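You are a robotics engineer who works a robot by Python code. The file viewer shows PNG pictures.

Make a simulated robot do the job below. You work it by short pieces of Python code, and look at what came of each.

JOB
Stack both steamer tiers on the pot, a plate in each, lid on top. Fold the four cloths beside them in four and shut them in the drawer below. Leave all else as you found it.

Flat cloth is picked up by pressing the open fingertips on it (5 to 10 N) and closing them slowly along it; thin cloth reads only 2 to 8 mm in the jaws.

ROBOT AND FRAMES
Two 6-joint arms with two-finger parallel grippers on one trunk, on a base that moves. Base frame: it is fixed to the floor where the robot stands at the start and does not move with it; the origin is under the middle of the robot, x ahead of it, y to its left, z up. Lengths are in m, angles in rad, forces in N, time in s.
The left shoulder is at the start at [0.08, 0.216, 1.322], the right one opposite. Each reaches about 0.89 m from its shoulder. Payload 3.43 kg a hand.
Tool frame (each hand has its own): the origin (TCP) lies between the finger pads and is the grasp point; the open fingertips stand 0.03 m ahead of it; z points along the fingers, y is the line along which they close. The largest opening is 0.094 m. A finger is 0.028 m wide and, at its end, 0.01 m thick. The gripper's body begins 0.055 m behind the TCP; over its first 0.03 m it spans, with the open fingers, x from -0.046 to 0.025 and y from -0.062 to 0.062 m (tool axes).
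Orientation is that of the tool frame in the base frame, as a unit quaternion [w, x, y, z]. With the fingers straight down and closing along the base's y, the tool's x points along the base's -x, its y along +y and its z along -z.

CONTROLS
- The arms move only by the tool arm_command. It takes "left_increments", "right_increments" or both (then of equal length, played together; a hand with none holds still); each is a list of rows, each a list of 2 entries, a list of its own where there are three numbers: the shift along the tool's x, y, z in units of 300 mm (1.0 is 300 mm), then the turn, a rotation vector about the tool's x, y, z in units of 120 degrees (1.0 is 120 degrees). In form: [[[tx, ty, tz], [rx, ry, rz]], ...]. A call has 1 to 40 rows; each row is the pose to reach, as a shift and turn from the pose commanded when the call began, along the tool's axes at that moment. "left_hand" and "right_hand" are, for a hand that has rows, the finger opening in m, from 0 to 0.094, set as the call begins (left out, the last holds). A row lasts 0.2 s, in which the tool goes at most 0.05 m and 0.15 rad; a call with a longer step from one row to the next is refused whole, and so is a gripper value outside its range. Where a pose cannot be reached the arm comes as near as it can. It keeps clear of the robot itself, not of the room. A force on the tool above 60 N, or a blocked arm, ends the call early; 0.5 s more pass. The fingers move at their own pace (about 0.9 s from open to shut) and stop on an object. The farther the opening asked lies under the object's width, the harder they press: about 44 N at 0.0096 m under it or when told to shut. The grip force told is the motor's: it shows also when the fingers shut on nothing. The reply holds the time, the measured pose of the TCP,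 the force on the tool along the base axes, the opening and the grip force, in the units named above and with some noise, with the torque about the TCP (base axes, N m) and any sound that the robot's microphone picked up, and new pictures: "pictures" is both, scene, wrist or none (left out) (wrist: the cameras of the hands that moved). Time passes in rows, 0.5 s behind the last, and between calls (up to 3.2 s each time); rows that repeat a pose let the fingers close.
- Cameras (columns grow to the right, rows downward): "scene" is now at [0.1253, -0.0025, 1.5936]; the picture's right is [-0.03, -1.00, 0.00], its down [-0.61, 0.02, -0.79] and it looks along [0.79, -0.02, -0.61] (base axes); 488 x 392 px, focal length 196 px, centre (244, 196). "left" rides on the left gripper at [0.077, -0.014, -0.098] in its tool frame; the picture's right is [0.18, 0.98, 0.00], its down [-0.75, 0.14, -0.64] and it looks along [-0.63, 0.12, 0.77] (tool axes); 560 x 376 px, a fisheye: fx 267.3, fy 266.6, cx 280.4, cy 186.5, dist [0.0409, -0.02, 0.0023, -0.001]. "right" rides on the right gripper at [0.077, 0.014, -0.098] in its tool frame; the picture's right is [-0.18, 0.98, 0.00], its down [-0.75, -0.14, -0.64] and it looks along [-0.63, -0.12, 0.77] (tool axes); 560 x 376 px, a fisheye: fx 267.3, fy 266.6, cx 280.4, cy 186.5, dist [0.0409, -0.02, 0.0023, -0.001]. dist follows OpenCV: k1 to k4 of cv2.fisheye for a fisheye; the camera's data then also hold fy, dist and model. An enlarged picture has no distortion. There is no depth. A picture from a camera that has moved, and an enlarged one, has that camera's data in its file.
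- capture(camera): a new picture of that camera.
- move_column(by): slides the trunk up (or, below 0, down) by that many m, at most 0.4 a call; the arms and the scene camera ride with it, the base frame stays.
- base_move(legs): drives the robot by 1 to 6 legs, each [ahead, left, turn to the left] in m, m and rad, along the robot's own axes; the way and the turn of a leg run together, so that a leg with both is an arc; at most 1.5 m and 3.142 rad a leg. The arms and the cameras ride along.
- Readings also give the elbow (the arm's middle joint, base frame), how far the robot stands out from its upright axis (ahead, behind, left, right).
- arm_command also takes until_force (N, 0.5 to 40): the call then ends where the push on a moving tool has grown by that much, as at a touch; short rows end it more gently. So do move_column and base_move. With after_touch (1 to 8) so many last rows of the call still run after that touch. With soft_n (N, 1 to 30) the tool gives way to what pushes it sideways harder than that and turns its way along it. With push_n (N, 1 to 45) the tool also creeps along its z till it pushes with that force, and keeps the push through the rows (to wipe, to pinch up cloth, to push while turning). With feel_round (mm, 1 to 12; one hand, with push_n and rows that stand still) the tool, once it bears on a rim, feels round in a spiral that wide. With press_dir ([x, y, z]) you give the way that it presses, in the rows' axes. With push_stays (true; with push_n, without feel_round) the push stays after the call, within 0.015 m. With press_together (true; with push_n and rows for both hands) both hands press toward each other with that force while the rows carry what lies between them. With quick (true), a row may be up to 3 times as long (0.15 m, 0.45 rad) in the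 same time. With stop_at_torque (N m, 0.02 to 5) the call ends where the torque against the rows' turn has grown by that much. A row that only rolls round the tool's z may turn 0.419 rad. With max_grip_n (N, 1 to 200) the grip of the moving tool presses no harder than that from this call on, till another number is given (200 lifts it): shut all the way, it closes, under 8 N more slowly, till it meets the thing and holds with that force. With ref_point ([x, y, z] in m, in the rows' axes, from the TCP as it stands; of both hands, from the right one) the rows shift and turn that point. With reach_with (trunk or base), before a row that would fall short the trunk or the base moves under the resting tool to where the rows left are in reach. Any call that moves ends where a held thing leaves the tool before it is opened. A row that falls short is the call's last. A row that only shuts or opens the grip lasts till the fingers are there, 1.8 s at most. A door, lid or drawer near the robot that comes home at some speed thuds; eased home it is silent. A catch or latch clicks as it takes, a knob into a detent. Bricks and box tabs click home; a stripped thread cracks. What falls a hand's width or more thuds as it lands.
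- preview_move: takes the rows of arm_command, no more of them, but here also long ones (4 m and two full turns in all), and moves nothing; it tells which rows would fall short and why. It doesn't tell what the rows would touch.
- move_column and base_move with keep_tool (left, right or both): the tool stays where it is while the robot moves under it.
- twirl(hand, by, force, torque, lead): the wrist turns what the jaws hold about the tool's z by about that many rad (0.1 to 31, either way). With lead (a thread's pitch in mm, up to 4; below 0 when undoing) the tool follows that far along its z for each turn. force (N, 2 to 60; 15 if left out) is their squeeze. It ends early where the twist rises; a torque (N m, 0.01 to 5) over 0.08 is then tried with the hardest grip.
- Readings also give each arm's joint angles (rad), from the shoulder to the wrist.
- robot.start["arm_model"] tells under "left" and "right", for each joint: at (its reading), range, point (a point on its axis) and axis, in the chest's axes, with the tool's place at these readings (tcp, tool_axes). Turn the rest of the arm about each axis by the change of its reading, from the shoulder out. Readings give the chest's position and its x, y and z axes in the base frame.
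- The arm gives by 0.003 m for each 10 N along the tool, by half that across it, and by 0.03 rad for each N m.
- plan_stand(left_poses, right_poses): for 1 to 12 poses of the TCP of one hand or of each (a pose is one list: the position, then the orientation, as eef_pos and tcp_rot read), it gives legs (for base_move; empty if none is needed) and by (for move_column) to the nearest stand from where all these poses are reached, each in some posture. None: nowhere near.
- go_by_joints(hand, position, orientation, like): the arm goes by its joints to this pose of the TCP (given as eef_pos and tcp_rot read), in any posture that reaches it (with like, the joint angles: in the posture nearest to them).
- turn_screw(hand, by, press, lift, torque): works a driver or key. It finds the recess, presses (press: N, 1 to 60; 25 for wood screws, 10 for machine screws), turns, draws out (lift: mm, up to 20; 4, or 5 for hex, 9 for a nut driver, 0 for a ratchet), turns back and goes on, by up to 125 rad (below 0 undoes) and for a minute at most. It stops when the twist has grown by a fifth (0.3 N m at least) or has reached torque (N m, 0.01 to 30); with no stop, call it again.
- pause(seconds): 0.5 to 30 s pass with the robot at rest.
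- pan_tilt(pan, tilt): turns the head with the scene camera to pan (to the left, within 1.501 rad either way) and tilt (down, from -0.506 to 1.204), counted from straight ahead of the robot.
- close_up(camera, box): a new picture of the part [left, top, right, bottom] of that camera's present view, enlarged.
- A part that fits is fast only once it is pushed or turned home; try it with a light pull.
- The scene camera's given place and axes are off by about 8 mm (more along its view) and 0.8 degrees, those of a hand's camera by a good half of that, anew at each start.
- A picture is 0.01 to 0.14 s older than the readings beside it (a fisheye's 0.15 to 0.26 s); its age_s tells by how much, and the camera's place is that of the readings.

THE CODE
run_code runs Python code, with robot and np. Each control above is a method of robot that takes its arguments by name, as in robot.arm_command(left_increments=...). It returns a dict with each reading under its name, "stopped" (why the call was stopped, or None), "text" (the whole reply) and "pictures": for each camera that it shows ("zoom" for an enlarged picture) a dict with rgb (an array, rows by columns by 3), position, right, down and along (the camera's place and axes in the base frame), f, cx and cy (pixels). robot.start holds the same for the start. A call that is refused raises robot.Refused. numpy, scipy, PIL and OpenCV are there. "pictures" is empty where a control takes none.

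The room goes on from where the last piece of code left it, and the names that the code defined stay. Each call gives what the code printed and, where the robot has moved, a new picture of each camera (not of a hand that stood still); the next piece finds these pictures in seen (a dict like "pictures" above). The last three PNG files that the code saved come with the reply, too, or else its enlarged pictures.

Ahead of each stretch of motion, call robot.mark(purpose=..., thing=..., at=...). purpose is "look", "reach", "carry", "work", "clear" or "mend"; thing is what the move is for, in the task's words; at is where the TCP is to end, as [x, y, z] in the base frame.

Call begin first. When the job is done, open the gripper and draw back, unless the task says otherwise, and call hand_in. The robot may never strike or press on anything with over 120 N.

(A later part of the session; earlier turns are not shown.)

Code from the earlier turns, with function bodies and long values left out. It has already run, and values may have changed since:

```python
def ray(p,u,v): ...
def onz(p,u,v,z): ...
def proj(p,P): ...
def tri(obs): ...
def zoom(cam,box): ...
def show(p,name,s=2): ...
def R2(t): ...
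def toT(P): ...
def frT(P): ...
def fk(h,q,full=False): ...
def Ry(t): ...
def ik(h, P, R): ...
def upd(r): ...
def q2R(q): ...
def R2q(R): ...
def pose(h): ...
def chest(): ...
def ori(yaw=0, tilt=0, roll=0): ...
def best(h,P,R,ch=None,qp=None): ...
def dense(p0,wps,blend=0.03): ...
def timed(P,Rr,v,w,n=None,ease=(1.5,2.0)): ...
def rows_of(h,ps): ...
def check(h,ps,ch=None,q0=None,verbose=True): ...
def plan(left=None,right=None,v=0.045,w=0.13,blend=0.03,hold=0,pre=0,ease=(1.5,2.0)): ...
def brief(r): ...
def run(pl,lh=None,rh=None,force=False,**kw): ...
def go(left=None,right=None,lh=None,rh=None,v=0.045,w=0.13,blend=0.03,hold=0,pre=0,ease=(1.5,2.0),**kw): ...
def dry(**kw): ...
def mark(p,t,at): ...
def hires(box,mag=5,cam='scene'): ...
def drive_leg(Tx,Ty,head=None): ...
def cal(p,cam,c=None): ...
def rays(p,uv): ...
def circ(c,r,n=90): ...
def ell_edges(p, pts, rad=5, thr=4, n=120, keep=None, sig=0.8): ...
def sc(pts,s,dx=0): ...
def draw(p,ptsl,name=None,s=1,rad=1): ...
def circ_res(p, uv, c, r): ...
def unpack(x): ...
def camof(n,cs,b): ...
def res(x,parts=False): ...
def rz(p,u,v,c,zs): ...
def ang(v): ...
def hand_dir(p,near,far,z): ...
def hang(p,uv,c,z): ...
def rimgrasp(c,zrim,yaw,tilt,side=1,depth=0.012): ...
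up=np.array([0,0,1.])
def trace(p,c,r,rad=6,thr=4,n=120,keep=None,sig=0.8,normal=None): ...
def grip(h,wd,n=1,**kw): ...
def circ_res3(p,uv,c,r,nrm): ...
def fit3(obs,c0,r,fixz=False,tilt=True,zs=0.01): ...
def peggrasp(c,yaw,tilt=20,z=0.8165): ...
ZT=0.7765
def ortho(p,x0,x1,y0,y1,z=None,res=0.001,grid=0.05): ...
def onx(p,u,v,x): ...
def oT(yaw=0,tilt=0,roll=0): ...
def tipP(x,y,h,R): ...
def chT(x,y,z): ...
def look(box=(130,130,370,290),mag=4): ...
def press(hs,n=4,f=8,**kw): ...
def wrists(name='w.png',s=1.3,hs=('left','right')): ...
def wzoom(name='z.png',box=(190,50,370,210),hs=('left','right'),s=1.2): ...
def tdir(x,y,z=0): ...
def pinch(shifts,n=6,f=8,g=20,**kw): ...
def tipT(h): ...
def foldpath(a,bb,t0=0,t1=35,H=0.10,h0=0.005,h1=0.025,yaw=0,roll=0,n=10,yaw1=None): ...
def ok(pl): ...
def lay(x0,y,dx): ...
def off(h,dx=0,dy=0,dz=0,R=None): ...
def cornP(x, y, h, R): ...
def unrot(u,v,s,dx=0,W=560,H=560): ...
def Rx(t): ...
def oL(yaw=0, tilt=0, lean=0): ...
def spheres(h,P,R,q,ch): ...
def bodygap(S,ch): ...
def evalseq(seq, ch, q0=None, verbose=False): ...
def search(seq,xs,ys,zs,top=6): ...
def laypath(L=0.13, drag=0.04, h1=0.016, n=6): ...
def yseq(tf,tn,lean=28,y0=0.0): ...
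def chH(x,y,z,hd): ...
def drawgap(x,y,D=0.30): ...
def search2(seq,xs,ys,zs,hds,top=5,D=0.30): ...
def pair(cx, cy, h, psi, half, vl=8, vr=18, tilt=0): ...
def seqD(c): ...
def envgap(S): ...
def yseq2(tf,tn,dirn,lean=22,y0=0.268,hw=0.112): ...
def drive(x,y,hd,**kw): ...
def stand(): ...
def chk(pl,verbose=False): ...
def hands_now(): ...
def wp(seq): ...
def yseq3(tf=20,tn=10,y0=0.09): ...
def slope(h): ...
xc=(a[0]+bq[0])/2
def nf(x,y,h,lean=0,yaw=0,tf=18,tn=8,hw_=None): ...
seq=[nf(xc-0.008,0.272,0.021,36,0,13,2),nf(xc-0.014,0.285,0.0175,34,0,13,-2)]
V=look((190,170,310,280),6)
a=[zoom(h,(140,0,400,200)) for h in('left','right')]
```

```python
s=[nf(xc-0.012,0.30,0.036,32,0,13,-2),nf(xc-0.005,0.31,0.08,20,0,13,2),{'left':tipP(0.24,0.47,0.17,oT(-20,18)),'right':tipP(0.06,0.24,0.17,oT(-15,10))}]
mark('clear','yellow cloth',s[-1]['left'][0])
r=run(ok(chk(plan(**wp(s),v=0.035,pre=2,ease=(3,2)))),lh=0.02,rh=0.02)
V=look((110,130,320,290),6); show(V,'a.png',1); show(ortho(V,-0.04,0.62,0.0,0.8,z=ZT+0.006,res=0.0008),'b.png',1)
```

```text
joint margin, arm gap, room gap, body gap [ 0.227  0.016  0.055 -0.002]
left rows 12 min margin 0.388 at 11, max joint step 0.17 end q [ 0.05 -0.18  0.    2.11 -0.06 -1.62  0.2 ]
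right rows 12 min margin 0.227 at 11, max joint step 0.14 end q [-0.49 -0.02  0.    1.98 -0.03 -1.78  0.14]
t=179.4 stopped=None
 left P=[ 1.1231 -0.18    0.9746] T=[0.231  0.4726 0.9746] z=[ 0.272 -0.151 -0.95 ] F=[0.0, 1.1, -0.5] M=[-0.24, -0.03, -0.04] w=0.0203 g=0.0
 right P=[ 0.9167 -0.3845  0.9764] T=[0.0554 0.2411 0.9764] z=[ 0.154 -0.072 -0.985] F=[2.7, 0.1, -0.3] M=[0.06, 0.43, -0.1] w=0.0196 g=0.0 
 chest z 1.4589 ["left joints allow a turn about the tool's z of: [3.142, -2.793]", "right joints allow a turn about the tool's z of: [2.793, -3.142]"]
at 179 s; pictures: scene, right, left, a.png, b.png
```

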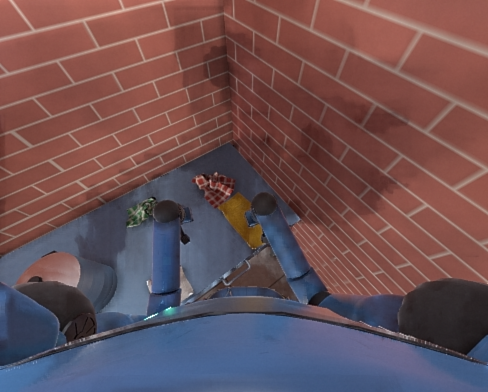

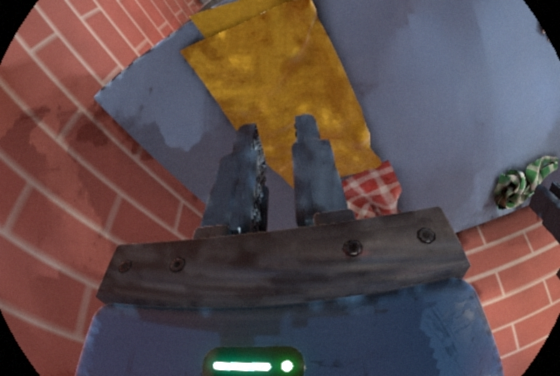

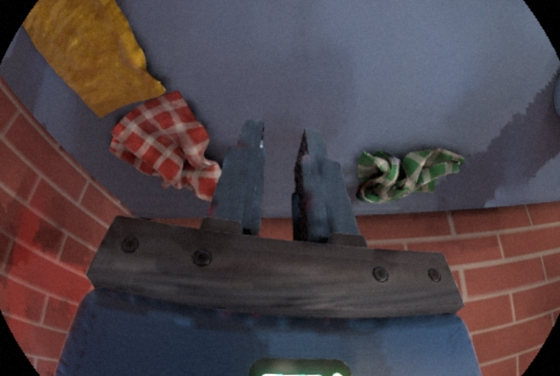

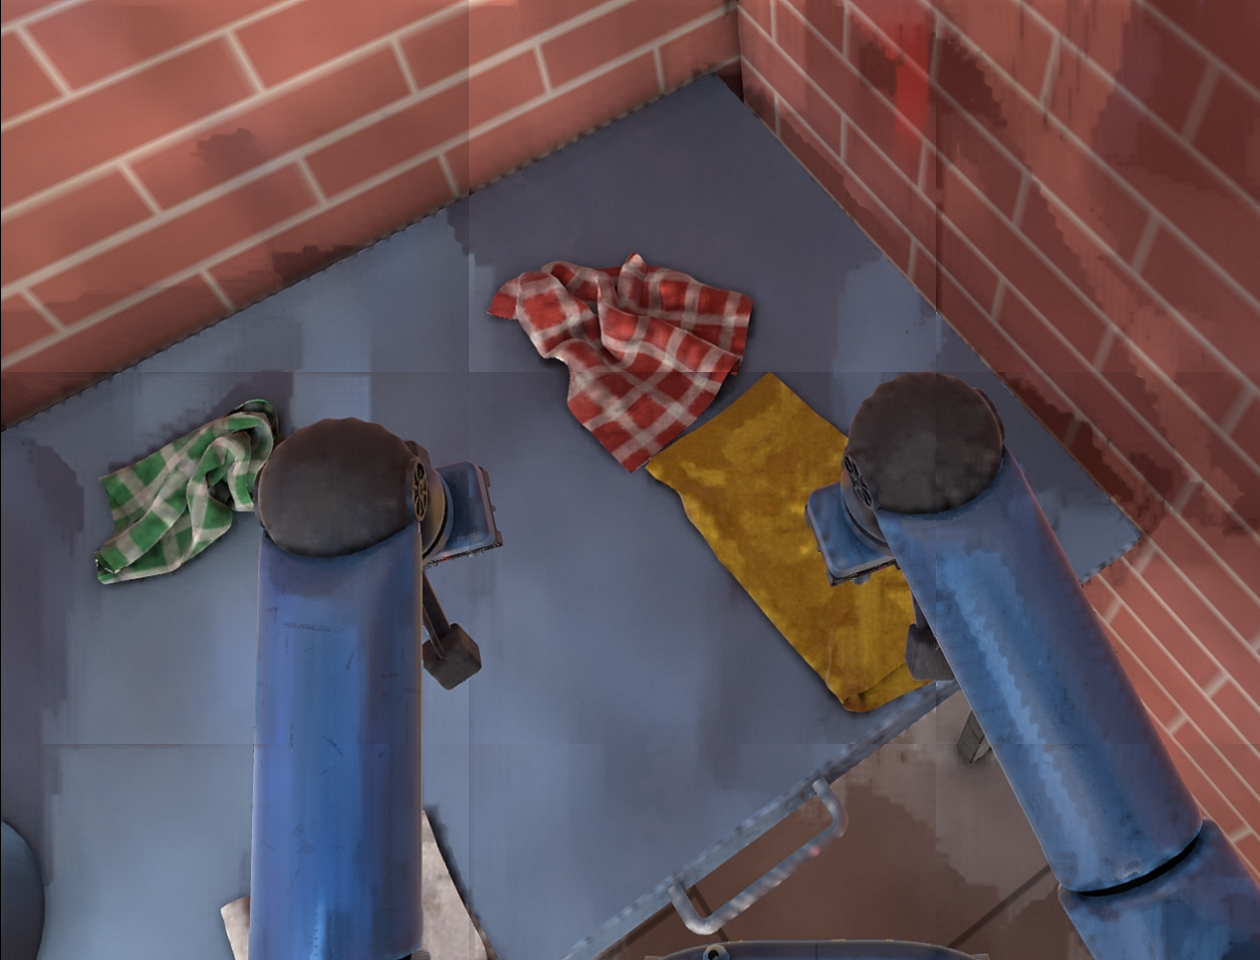

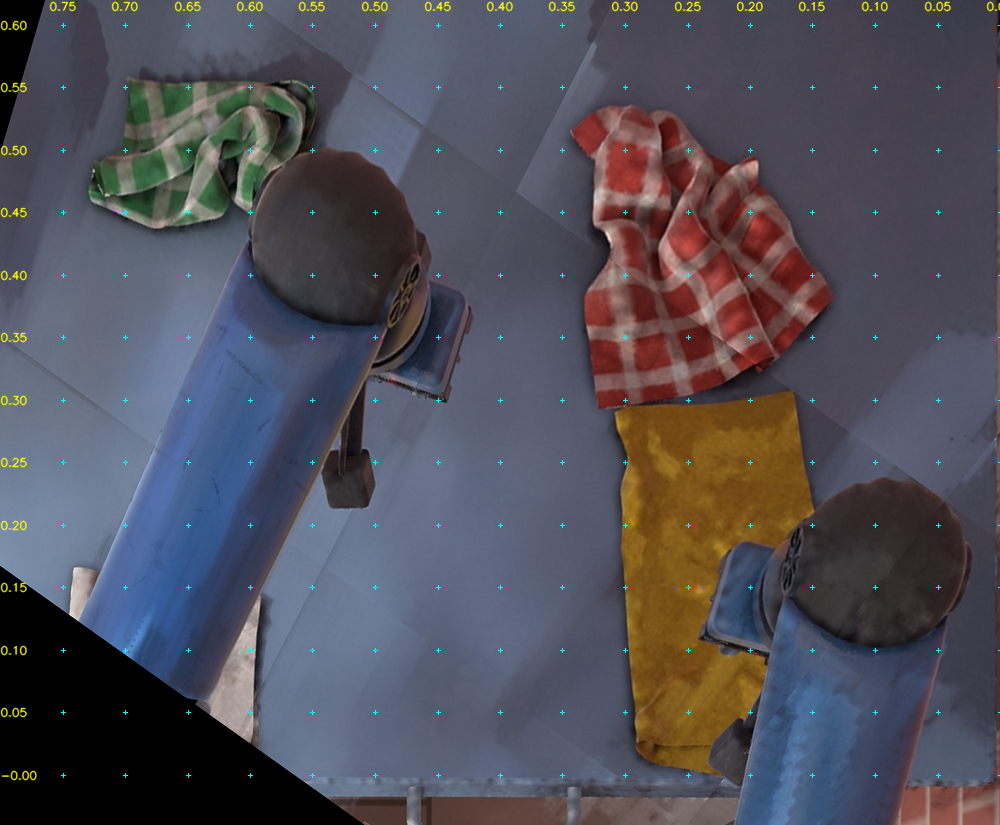

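```python
VR=V
a=cal(zoom('left',[95,75,235,215]),'left'); RED2=a; show(np.rot90(a['rgb'],2),'a.png',1.8)
show(V['rgb'][230:490,470:780],'b.png',3.5)
show(ortho(a,0.27,0.56,0.11,0.37,z=ZT+0.012,res=0.0003,grid=0.02),'c.png',1)
```

```text
at 179 s; pictures: a.png, b.png, c.png
```

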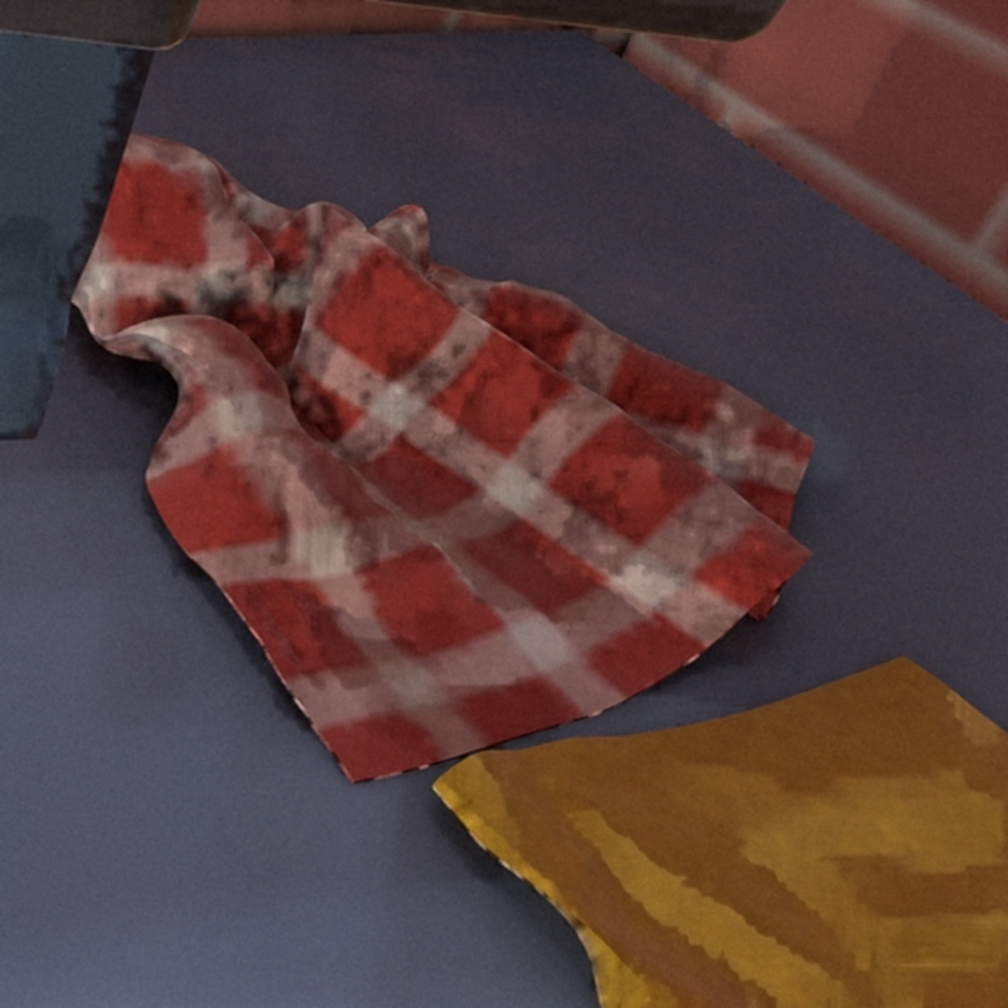

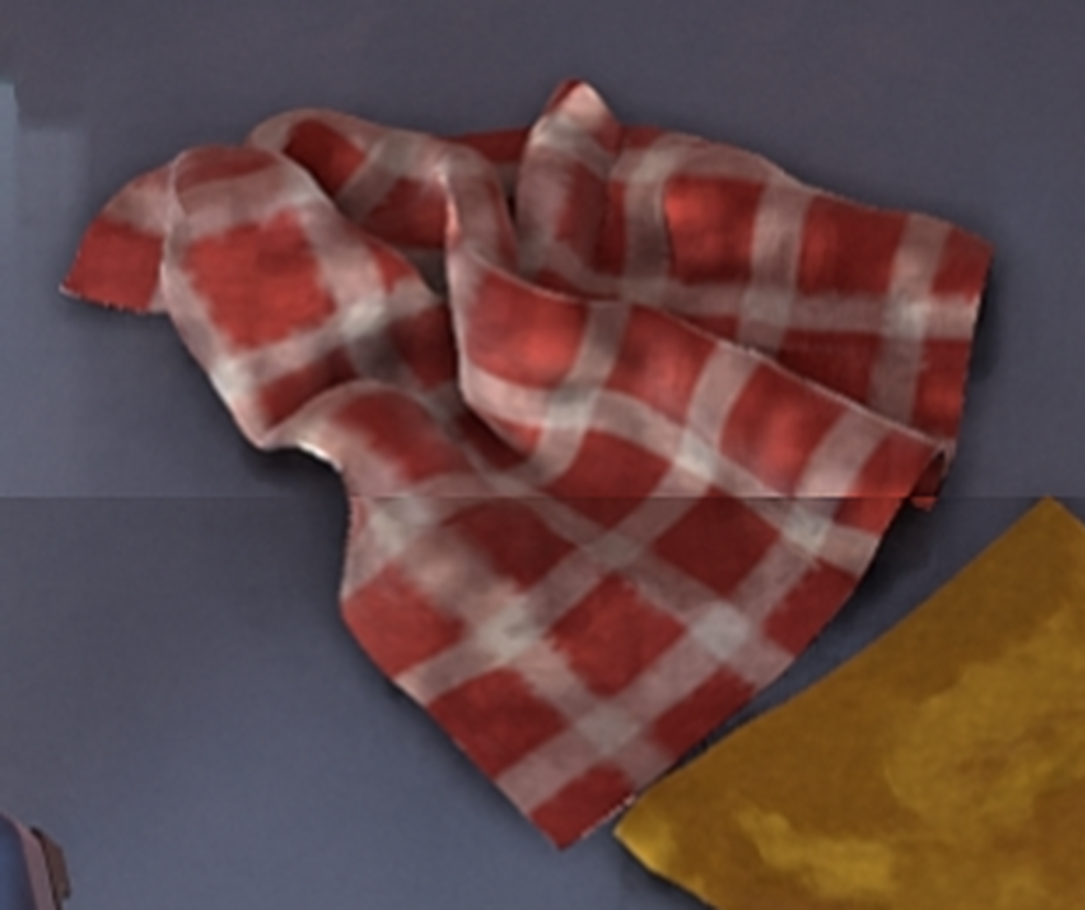

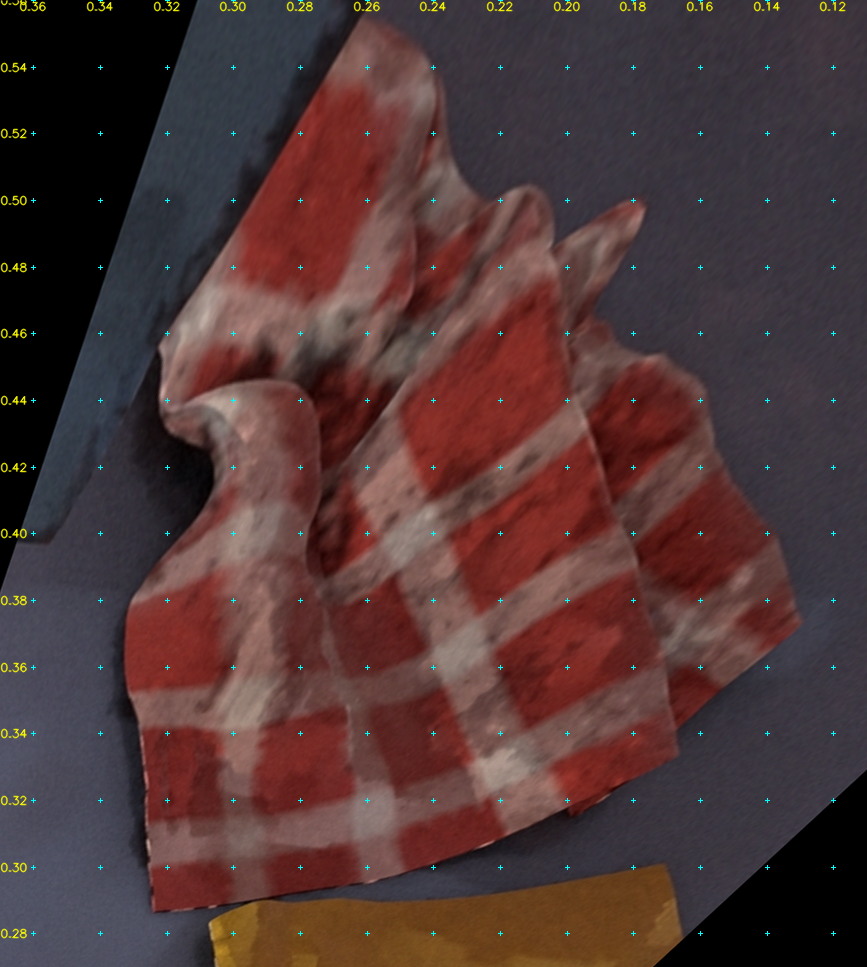

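```python
def hang2(xc_,y,h,hw_,lean=0,tf=25,tn=25,yaw=0): return nf(xc_,y,h,lean,yaw,tf,tn,hw_)
pick=[{'left':tipP(0.512,0.335,0.008,oT(-90,12)),'right':tipP(0.312,0.305,0.008,oT(0,12))}]
layR=[hang2(0.17,0.47,0.32,0.13,0,35,40),hang2(0.17,0.32,0.15,0.13,0,18,15),hang2(0.17,0.45,0.016,0.13,15,12,5)]
def search3(groups,xs,ys,hds,top=6):
    out=[]
    for x in xs:
        for y in ys:
            if np.hypot(max(-0.045-x,0),max(0.33-y,0,y-0.47))<0.165 or x>-0.175: continue
            for hd in hds:
                rs=[]
                for sq,zs in groups:
                    es=[(min(e[0]/5,e[1],e[2]+0.02,e[3]+0.012),z,e) for z in zs for e in[evalseq(sq,chH(x,y,z,hd))]]; rs.append(max(es,key=lambda a:a[0]))
                out.append((min(a[0] for a in rs),x,y,hd,[(a[1],np.round(a[2],3).tolist()) for a in rs]))
    out.sort(key=lambda a:-a[0])
    for o in out[:top]: print(o[1:])
search3([(pick,[1.25,1.30,1.35]),(layR,[1.46,1.505])],[-0.18,-0.215,-0.25],[0.45,0.52,0.6,0.68],[-10,-20,-30,-40])
print('lay only'); search3([(layR,[1.46,1.505])],[-0.215,-0.25,-0.3,-0.35],[0.52,0.6,0.68,0.76],[-10,-20,-30,-40])
```

```text
(-0.18, 0.68, -40, [(1.25, [0.152, 0.12, 0.083, 0.053]), (1.505, [0.007, 0.088, 0.079, 0.012])])
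(-0.215, 0.6, -40, [(1.25, [0.412, 0.106, 0.083, 0.04]), (1.505, [0.115, 0.058, 0.079, -0.013])])
(-0.18, 0.6, -40, [(1.25, [0.333, 0.107, 0.083, 0.035]), (1.505, [0.051, 0.071, 0.079, -0.023])])
(-0.18, 0.6, -30, [(1.25, [0.262, 0.115, 0.083, 0.045]), (1.505, [0.004, 0.071, 0.079, -0.028])])
(-0.25, 0.52, -40, [(1.3, [0.273, 0.088, 0.083, 0.031]), (1.505, [0.257, 0.011, 0.079, -0.039])])
(-0.215, 0.52, -30, [(1.25, [0.316, 0.091, 0.083, 0.034]), (1.46, [0.075, 0.025, 0.079, -0.047])])
lay only
(-0.25, 0.68, -40, [(1.505, [0.15, 0.067, 0.079, 0.016])])
(-0.35, 0.68, -40, [(1.46, [0.22, 0.036, 0.079, 0.008])])
(-0.3, 0.68, -40, [(1.46, [0.18, 0.049, 0.079, 0.007])])
(-0.3, 0.6, -30, [(1.46, [0.128, 0.029, 0.079, 0.005])])
(-0.35, 0.6, -30, [(1.46, [0.258, 0.016, 0.079, 0.004])])
(-0.215, 0.68, -40, [(1.505, [0.074, 0.077, 0.079, 0.014])])
at 179 s; pictures: none, as the robot has not moved
```

```python
for st in[(-0.21,0.64,-40),(-0.215,0.63,-42),(-0.2,0.65,-42)]:
    print(st,[np.round(evalseq(pick,chH(st[0],st[1],z,st[2])),3) for z in(1.25,1.28,1.31)],np.round(evalseq(layR,chH(st[0],st[1],1.505,st[2])),3))
print(stand(),tipT('left'),tipT('right'))
```

```text
(-0.21, 0.64, -40) [array([0.172, 0.118, 0.083, 0.048]), array([-1.   ,  9.   ,  0.084,  0.047]), array([-1.   ,  9.   ,  0.084,  0.047])] [0.076 0.07  0.079 0.001]
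(-0.215, 0.63, -42) [array([0.356, 0.112, 0.083, 0.045]), array([-1.   ,  9.   ,  0.084,  0.044]), array([-1.   ,  9.   ,  0.084,  0.045])] [ 0.105  0.065  0.079 -0.003]
(-0.2, 0.65, -42) [array([0.367, 0.118, 0.083, 0.047]), array([0.072, 0.12 , 0.083, 0.046]), array([-1.   ,  9.   ,  0.084,  0.046])] [0.065 0.075 0.079 0.002]
[ -0.2555   0.5116 -35.1159] [0.2397 0.4693 0.9461] [0.0603 0.2396 0.9468]
at 179 s; pictures: none, as the robot has not moved
```

```python
pick=[{'left':tipP(0.513,0.334,0.006,oT(-90,0)),'right':tipP(0.312,0.305,0.009,oT(0,15))}]
def search3(groups,xs,ys,hds,top=6):
    out=[]
    for x in xs:
        for y in ys:
            if np.hypot(max(-0.045-x,0),max(0.33-y,0,y-0.47))<0.165 or x>-0.165: continue
            for hd in hds:
                rs=[]
                for sq,zs in groups:
                    es=[(min(e[0]/5,e[1],e[2]+0.02,e[3]+0.012),z,e) for z in zs for e in[evalseq(sq,chH(x,y,z,hd))]]; rs.append(max(es,key=lambda a:a[0]))
                out.append((min(a[0] for a in rs),x,y,hd,[(a[1],np.round(a[2],3).tolist()) for a in rs]))
    out.sort(key=lambda a:-a[0])
    for o in out[:top]: print(o[1:])
layR=[hang2(0.17,0.47,0.32,0.13,0,40,40),hang2(0.17,0.32,0.15,0.13,0,18,10),hang2(0.17,0.45,0.016,0.13,5,12,0)]
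search3([(pick,[1.22,1.26,1.30,1.34]),(layR,[1.46,1.505])],[-0.17,-0.2,-0.23],[0.56,0.6,0.64,0.68],[-40,-47,-55,-62],8)
```

```text
(-0.17, 0.68, -55, [(1.22, [0.273, 0.096, 0.082, 0.036]), (1.505, [0.093, 0.08, 0.088, 0.011])])
(-0.2, 0.68, -55, [(1.22, [0.385, 0.096, 0.082, 0.042]), (1.505, [0.16, 0.071, 0.088, 0.004])])
(-0.17, 0.68, -62, [(1.3, [0.364, 0.098, 0.082, 0.033]), (1.505, [0.147, 0.076, 0.088, 0.001])])
(-0.2, 0.64, -47, [(1.22, [0.398, 0.092, 0.082, 0.038]), (1.505, [0.103, 0.065, 0.088, 0.001])])
(-0.17, 0.64, -47, [(1.22, [0.279, 0.093, 0.082, 0.035]), (1.505, [0.043, 0.076, 0.088, -0.002])])
(-0.2, 0.64, -55, [(1.3, [0.369, 0.092, 0.082, 0.032]), (1.46, [0.059, 0.058, 0.088, -0.004])])
(-0.17, 0.68, -47, [(1.22, [0.352, 0.107, 0.082, 0.044]), (1.505, [0.036, 0.081, 0.088, 0.018])])
(-0.2, 0.68, -62, [(1.22, [0.279, 0.087, 0.082, 0.038]), (1.46, [0.122, 0.063, 0.088, -0.006])])
at 179 s; pictures: none, as the robot has not moved
```

```python
st=(-0.19,0.67,-56)
print([np.round(evalseq(pick,chH(st[0],st[1],z,st[2])),3) for z in(1.24,1.27,1.30)],np.round(evalseq(layR,chH(st[0],st[1],1.505,st[2])),3))
mark('reach','red cloth',frT([0.258,0.453,0.975]))
r=drive(*st)
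wl=[tipP(0.47,0.37,0.265,oT(-62,28))]; wr=[tipP(0.27,0.31,0.265,oT(-5,30))]
mark('reach','red cloth',wl[0][0]-0.19*up)
r=run(ok(chk(plan(left=wl,right=wr,v=0.045))),lh=0.03,rh=0.034)
r=upd(robot.move_column(by=-0.19)); brief(r)
WW=wrists('w.png',1.4)
a=cal(zoom('left',[200,40,400,200]),'left'); RED3=a; show(np.rot90(a['rgb'],2),'a.png',1.6)
```

```text
[array([0.359, 0.094, 0.082, 0.036]), array([0.443, 0.097, 0.082, 0.036]), array([0.238, 0.104, 0.082, 0.038])] [0.143 0.072 0.088 0.005]
t=181.4 stopped=None
 left P=[ 1.1398 -0.1938  0.9749] T=[0.2495 0.4613 0.9749] z=[ 0.203 -0.234 -0.951] F=[0.5, 0.6, 1.1] M=[-0.03, 0.09, -0.17] w=0.0203 g=0.1
 right P=[ 0.875  -0.313   0.9754] T=[0.0041 0.3061 0.9754] z=[ 0.122 -0.12  -0.985] F=[-0.3, -1.2, -0.3] M=[0.31, -0.19, -0.01] w=0.0196 g=0.0 
 chest z 1.4589 
stand [ -0.1891   0.6687 -56.0288]
joint margin, arm gap, room gap, body gap [0.232 0.137 0.15  0.023]
left rows 8 min margin 0.360 at 3, max joint step 0.11 end q [ 0.38  0.37  0.    1.68  0.23 -1.62 -0.43]
right rows 8 min margin 0.232 at 0, max joint step 0.09 end q [-0.65  0.47  0.    1.51  0.12 -1.47 -0.22]
t=183.4 stopped=None
 left P=[ 1.3419 -0.3006  1.0679] T=[0.4646 0.384  1.0679] z=[ 0.157 -0.445 -0.882] F=[0.3, 0.1, 0.1] M=[-0.1, 0.13, -0.15] w=0.0303 g=0.1
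 right P=[ 1.1254 -0.3417  1.0682] T=[0.256  0.3129 1.0682] z=[ 0.485 -0.116 -0.867] F=[2.2, -1.7, -0.1] M=[0.04, 0.14, 0.07] w=0.0335 g=0.1 
 chest z 1.4589 ["left joints allow a turn about the tool's z of: [2.443, -3.316]", "right joints allow a turn about the tool's z of: [3.142, -2.793]"]
t=186.3 stopped=None
 left P=[ 1.3416 -0.3004  0.8784] T=[0.4643 0.3842 0.8784] z=[ 0.158 -0.443 -0.882] F=[1.8, -0.1, 0.5] M=[-0.06, 0.24, -0.12] w=0.0303 g=0.0
 right P=[ 1.1255 -0.3412  0.8786] T=[0.2561 0.3134 0.8786] z=[ 0.486 -0.116 -0.866] F=[2.1, -2.3, -0.2] M=[0.14, 0.21, 0.23] w=0.0335 g=0.0 
 chest z 1.2685
at 186 s; pictures: scene, right, left, w.png, a.png
```

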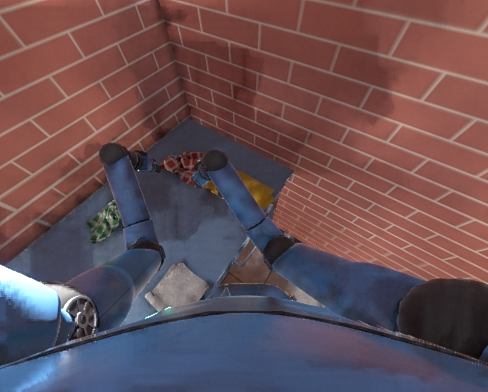

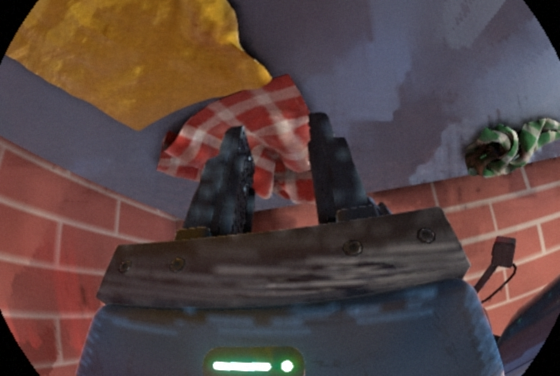

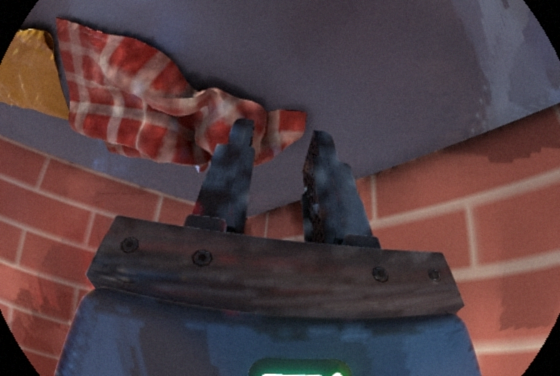

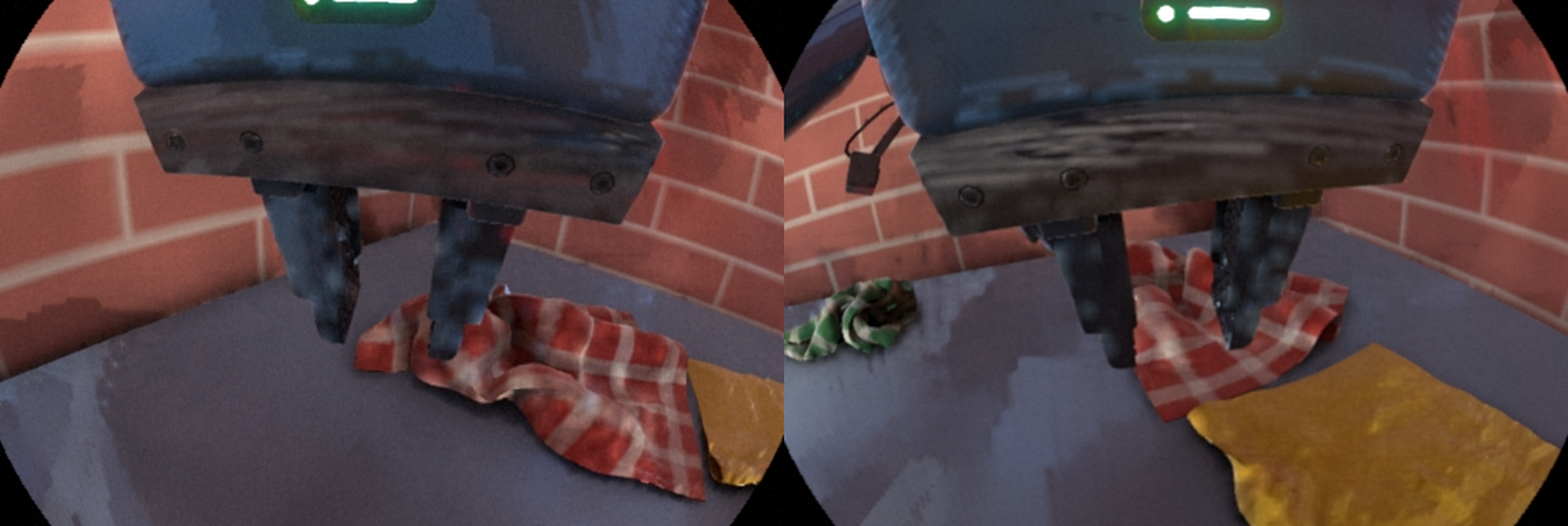

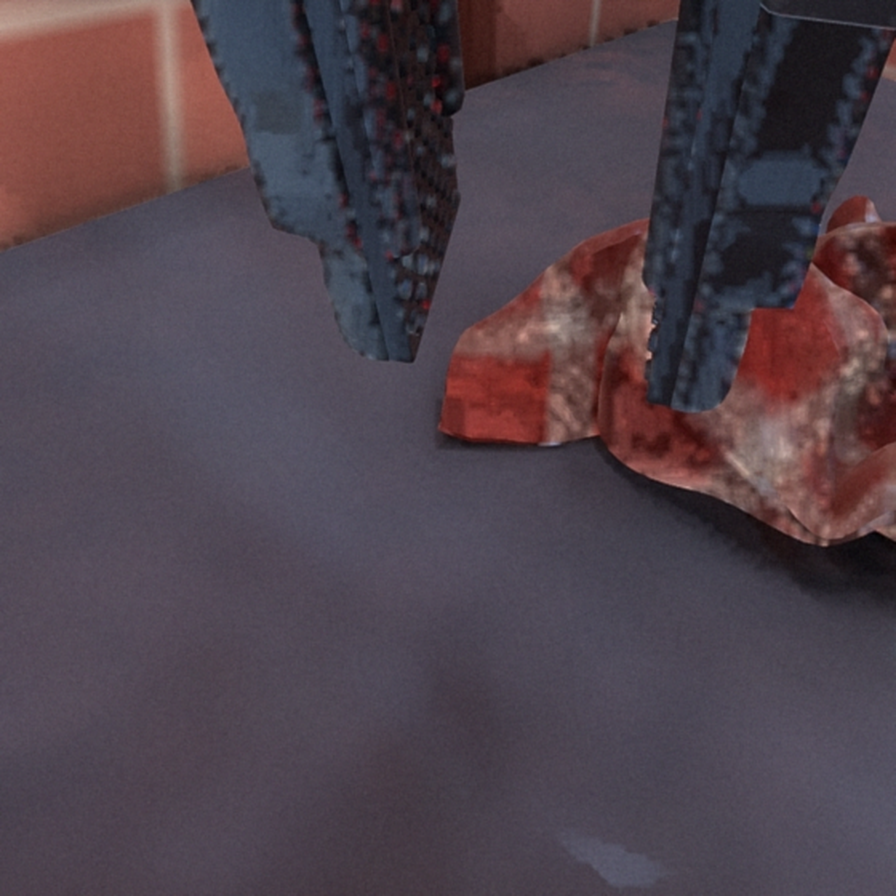

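```python
A_=ortho(RED3,0.46,0.57,0.27,0.37,z=ZT+0.005,res=0.0002,grid=0.01)
aR=cal(zoom('right',[220,40,360,140]),'right')
B_=ortho(aR,0.27,0.38,0.25,0.35,z=ZT+0.005,res=0.0002,grid=0.01)
C_=ortho(VR,0.46,0.57,0.27,0.37,z=ZT+0.005,res=0.0002,grid=0.01)
show(np.hstack([A_[:550,:500],C_[:550,:500],B_[:550,:500]]),'a.png',1)
```

```text
at 186 s; pictures: a.png
```

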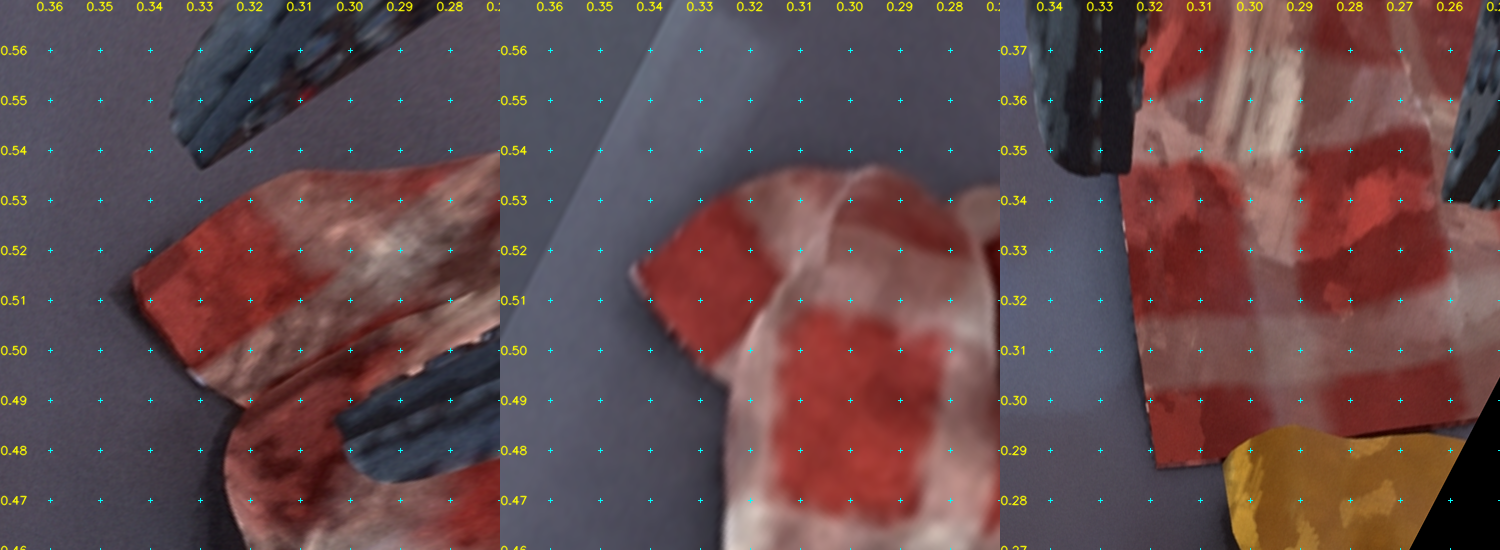

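```python
gL=tipP(0.5125,0.332,0.0075,oT(-100,0)); gR=tipP(0.3155,0.304,0.0105,oT(3,13))
wl=[tipP(0.51,0.338,0.045,oT(-97,2)),gL]; wr=[tipP(0.312,0.305,0.04,oT(2,14)),gR]
mark('reach','red cloth',gL[0])
r=run(ok(chk(plan(left=wl,right=wr,v=0.03,w=0.13,blend=0.015,ease=(1.5,3),hold=1))),lh=0.027,rh=0.03)
r=press(['left','right'],4,8); print(tipT('left'),tipT('right'),slope('left'),slope('right'))
wzoom()
```

```text
joint margin, arm gap, room gap, body gap [0.278 0.092 0.084 0.023]
left rows 11 min margin 0.278 at 4, max joint step 0.17 end q [ 0.28  0.9   0.    0.63 -0.   -1.53 -1.06]
right rows 11 min margin 0.496 at 9, max joint step 0.16 end q [-0.67  0.85  0.    0.71  0.08 -1.35 -0.36]
t=188.7 stopped=None
 left P=[ 1.3817 -0.3585  0.8135] T=[0.5122 0.3323 0.8135] z=[ 0.003 -0.    -1.   ] F=[0.4, 1.4, 1.9] M=[-0.22, 0.05, -0.06] w=0.0273 g=0.0
 right P=[ 1.1765 -0.3586  0.8156] T=[0.309  0.3033 0.8156] z=[ 0.226 -0.02  -0.974] F=[-0.4, -0.5, -0.1] M=[0.15, -0.13, 0.08] w=0.0296 g=0.1 
 chest z 1.2685 ["left joints allow a turn about the tool's z of: [1.92, -4.014]", "right joints allow a turn about the tool's z of: [3.316, -2.618]"]
t=189.7 stopped=None
 left P=[ 1.3814 -0.3582  0.8118] T=[0.5118 0.3325 0.8118] z=[ 0.002 -0.003 -1.   ] F=[0.4, 0.8, 6.0] M=[-0.32, -0.01, -0.05] w=0.0273 g=0.1
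 right P=[ 1.1766 -0.3585  0.8137] T=[0.3091 0.3034 0.8137] z=[ 0.228 -0.022 -0.973] F=[-2.4, -0.1, 9.1] M=[0.15, -0.05, 0.06] w=0.0295 g=0.1 
 chest z 1.2686 ["left joints allow a turn about the tool's z of: [1.92, -4.014]", "right joints allow a turn about the tool's z of: [3.316, -2.618]"]
[0.5119 0.3324 0.7818] [0.3159 0.3037 0.7845] 0.0032378209465030033 -0.0017853193510003907
at 190 s; pictures: scene, right, left, z.png
```

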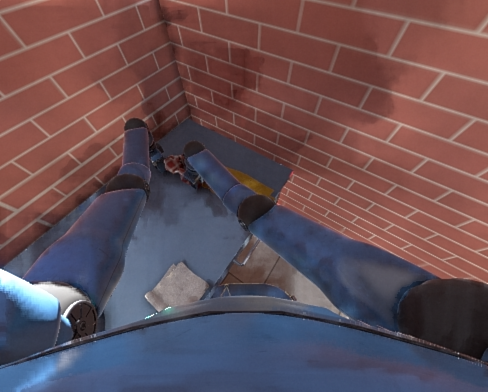

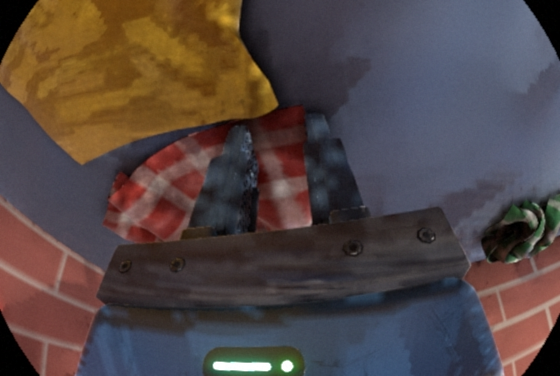

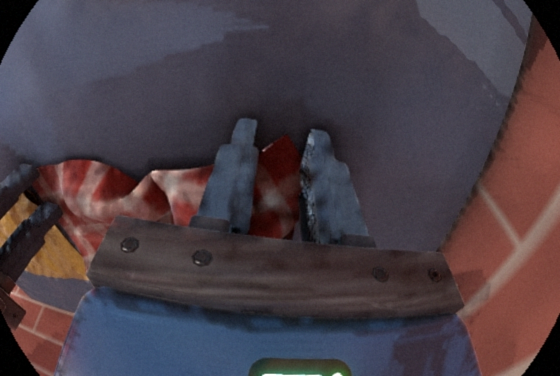

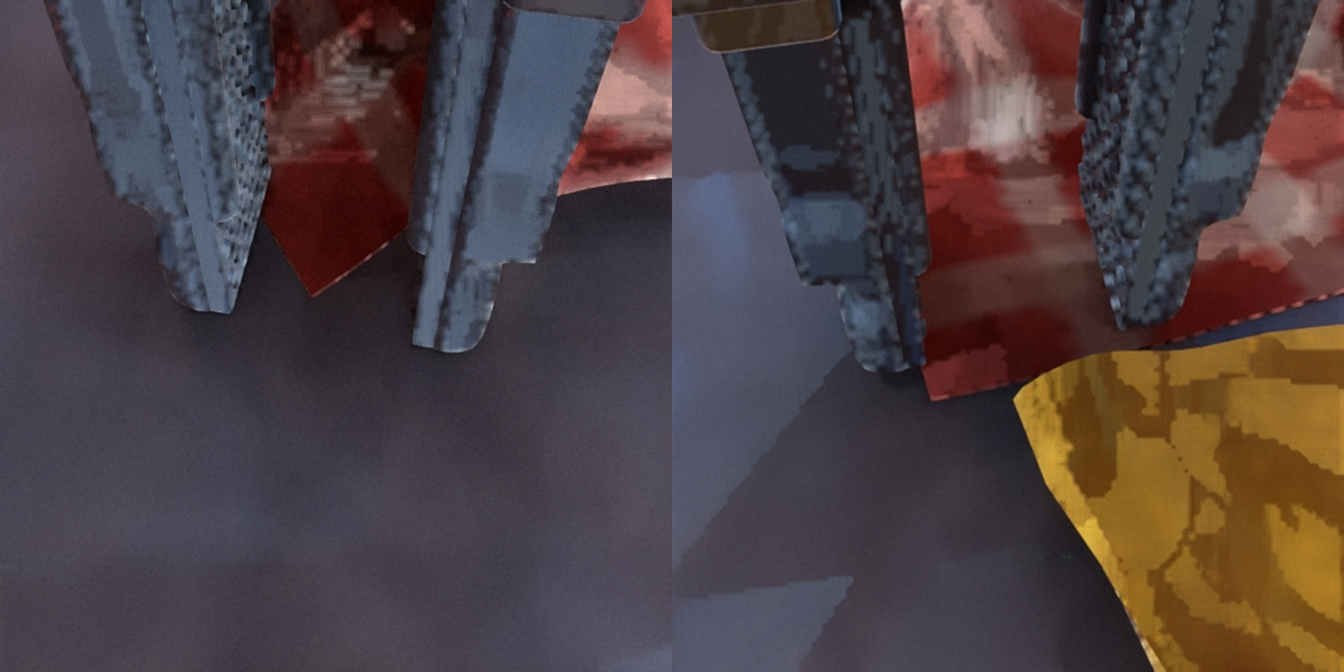

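```python
mark('work','red cloth',pose('left')[0])
r=pinch({'left':(0,0),'right':(0,0)},f=9)
wzoom()
```

```text
t=192.7 stopped=None
 left P=[ 1.3816 -0.359   0.8117] T=[0.5121 0.3318 0.8117] z=[ 0.003 -0.008 -1.   ] F=[-0.6, 0.8, 8.8] M=[-0.14, -0.12, -0.05] w=0.0021 g=22.6
 right P=[ 1.178  -0.3588  0.8137] T=[0.3105 0.3033 0.8137] z=[ 0.222 -0.022 -0.975] F=[-2.4, -0.8, 9.5] M=[0.15, 0.01, 0.05] w=0.0026 g=22.1 
 chest z 1.2685 ["left joints allow a turn about the tool's z of: [1.92, -4.014]", "right joints allow a turn about the tool's z of: [3.316, -2.618]"]
at 193 s; pictures: scene, right, left, z.png
```

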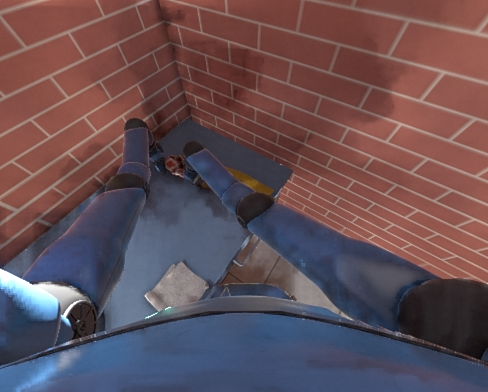

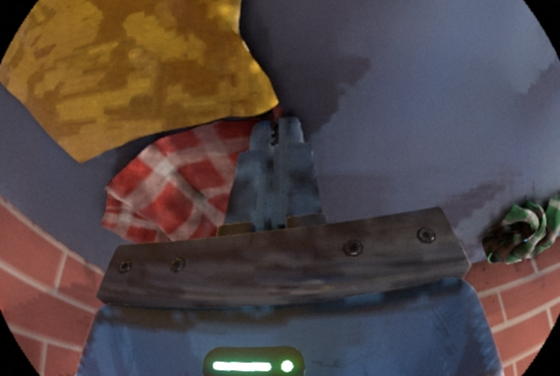

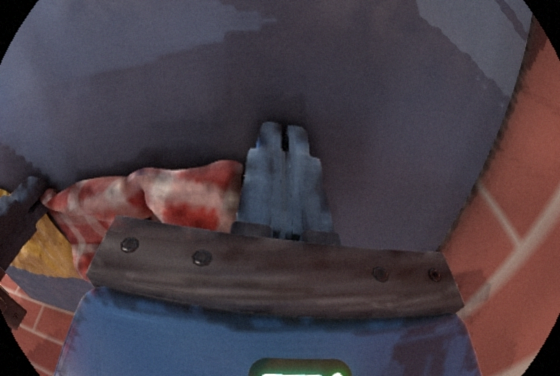

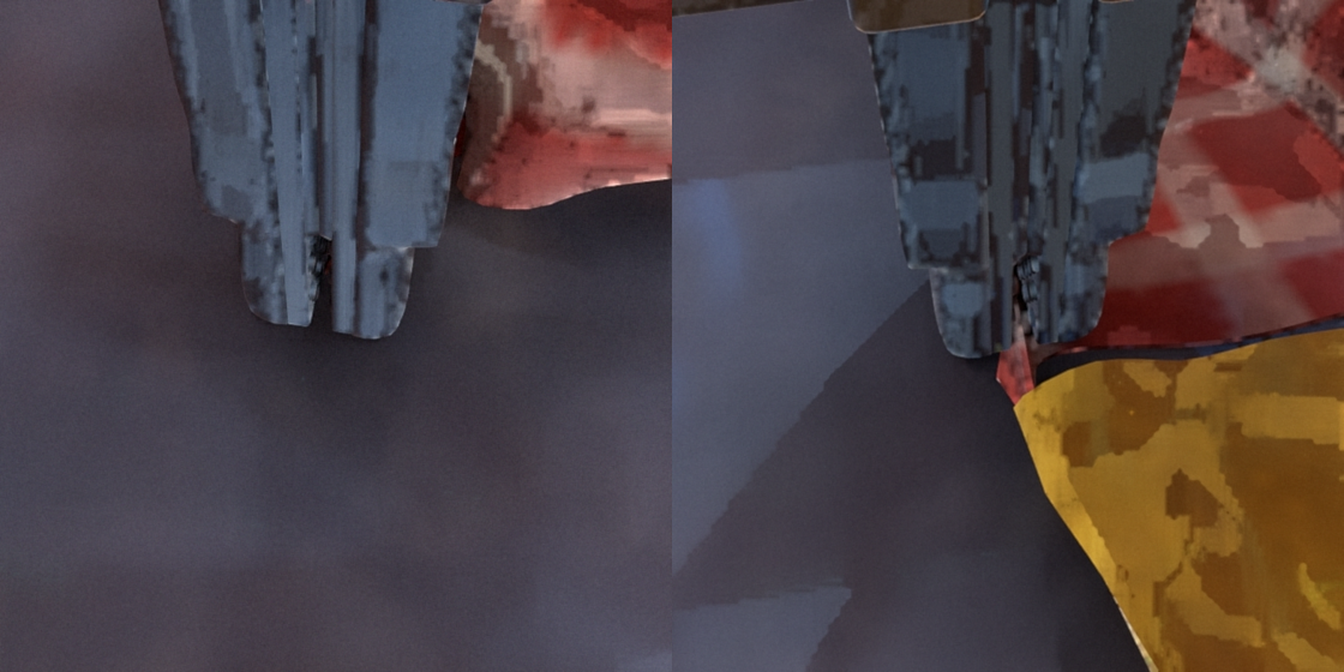

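```python
wl=[tipP(0.511,0.338,0.04,oT(-105,0)),tipP(0.50,0.39,0.10,oL(-165,8))]; wr=[tipP(0.318,0.31,0.04,oT(2,14)),tipP(0.272,0.39,0.10,oT(0,22))]
mark('work','red cloth',wl[-1][0]+0.235*up)
r=run(ok(chk(plan(left=wl,right=wr,v=0.03,w=0.14,ease=(2,1.5)))),max_grip_n=200)
r=upd(robot.move_column(by=0.235)); brief(r)
V=look((130,130,300,290),5); show(V,'a.png',1.2); wrists('w.png',1.4)
```

```text
joint margin, arm gap, room gap, body gap [0.094 0.045 0.082 0.011]
left rows 11 min margin 0.094 at 10, max joint step 0.14 end q [ 0.31  0.66  0.    1.37 -0.09 -1.91 -2.26]
right rows 11 min margin 0.323 at 10, max joint step 0.13 end q [-0.79  0.55  0.    1.51  0.07 -1.68 -0.16]
t=195.4 stopped=None
 left P=[ 1.3739 -0.2995  0.9009] T=[0.4961 0.3896 0.9009] z=[ 0.137 -0.011 -0.991] F=[-0.3, -1.8, 0.6] M=[0.15, 0.03, 0.01] w=0.0020 g=44.3
 right P=[ 1.1409 -0.2662  0.8986] T=[0.2608 0.3898 0.8986] z=[ 0.372 -0.054 -0.927] F=[1.3, -0.9, 1.1] M=[0.0, 0.09, -0.07] w=0.0023 g=44.1 
 chest z 1.2684 ["left joints allow a turn about the tool's z of: [0.698, -5.236]", "right joints allow a turn about the tool's z of: [3.142, -2.793]"]
t=198.8 stopped=None
 left P=[ 1.3743 -0.2995  1.1353] T=[0.4965 0.3897 1.1353] z=[ 0.135 -0.011 -0.991] F=[0.0, 0.2, -0.8] M=[-0.15, -0.02, -0.07] w=0.0020 g=43.7
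 right P=[ 1.1409 -0.2664  1.1329] T=[0.2608 0.3896 1.1329] z=[ 0.37  -0.054 -0.927] F=[3.0, -1.5, -1.2] M=[0.07, 0.37, -0.07] w=0.0023 g=43.6 
 chest z 1.5039
at 202 s; pictures: scene, right, left, a.png, w.png
```

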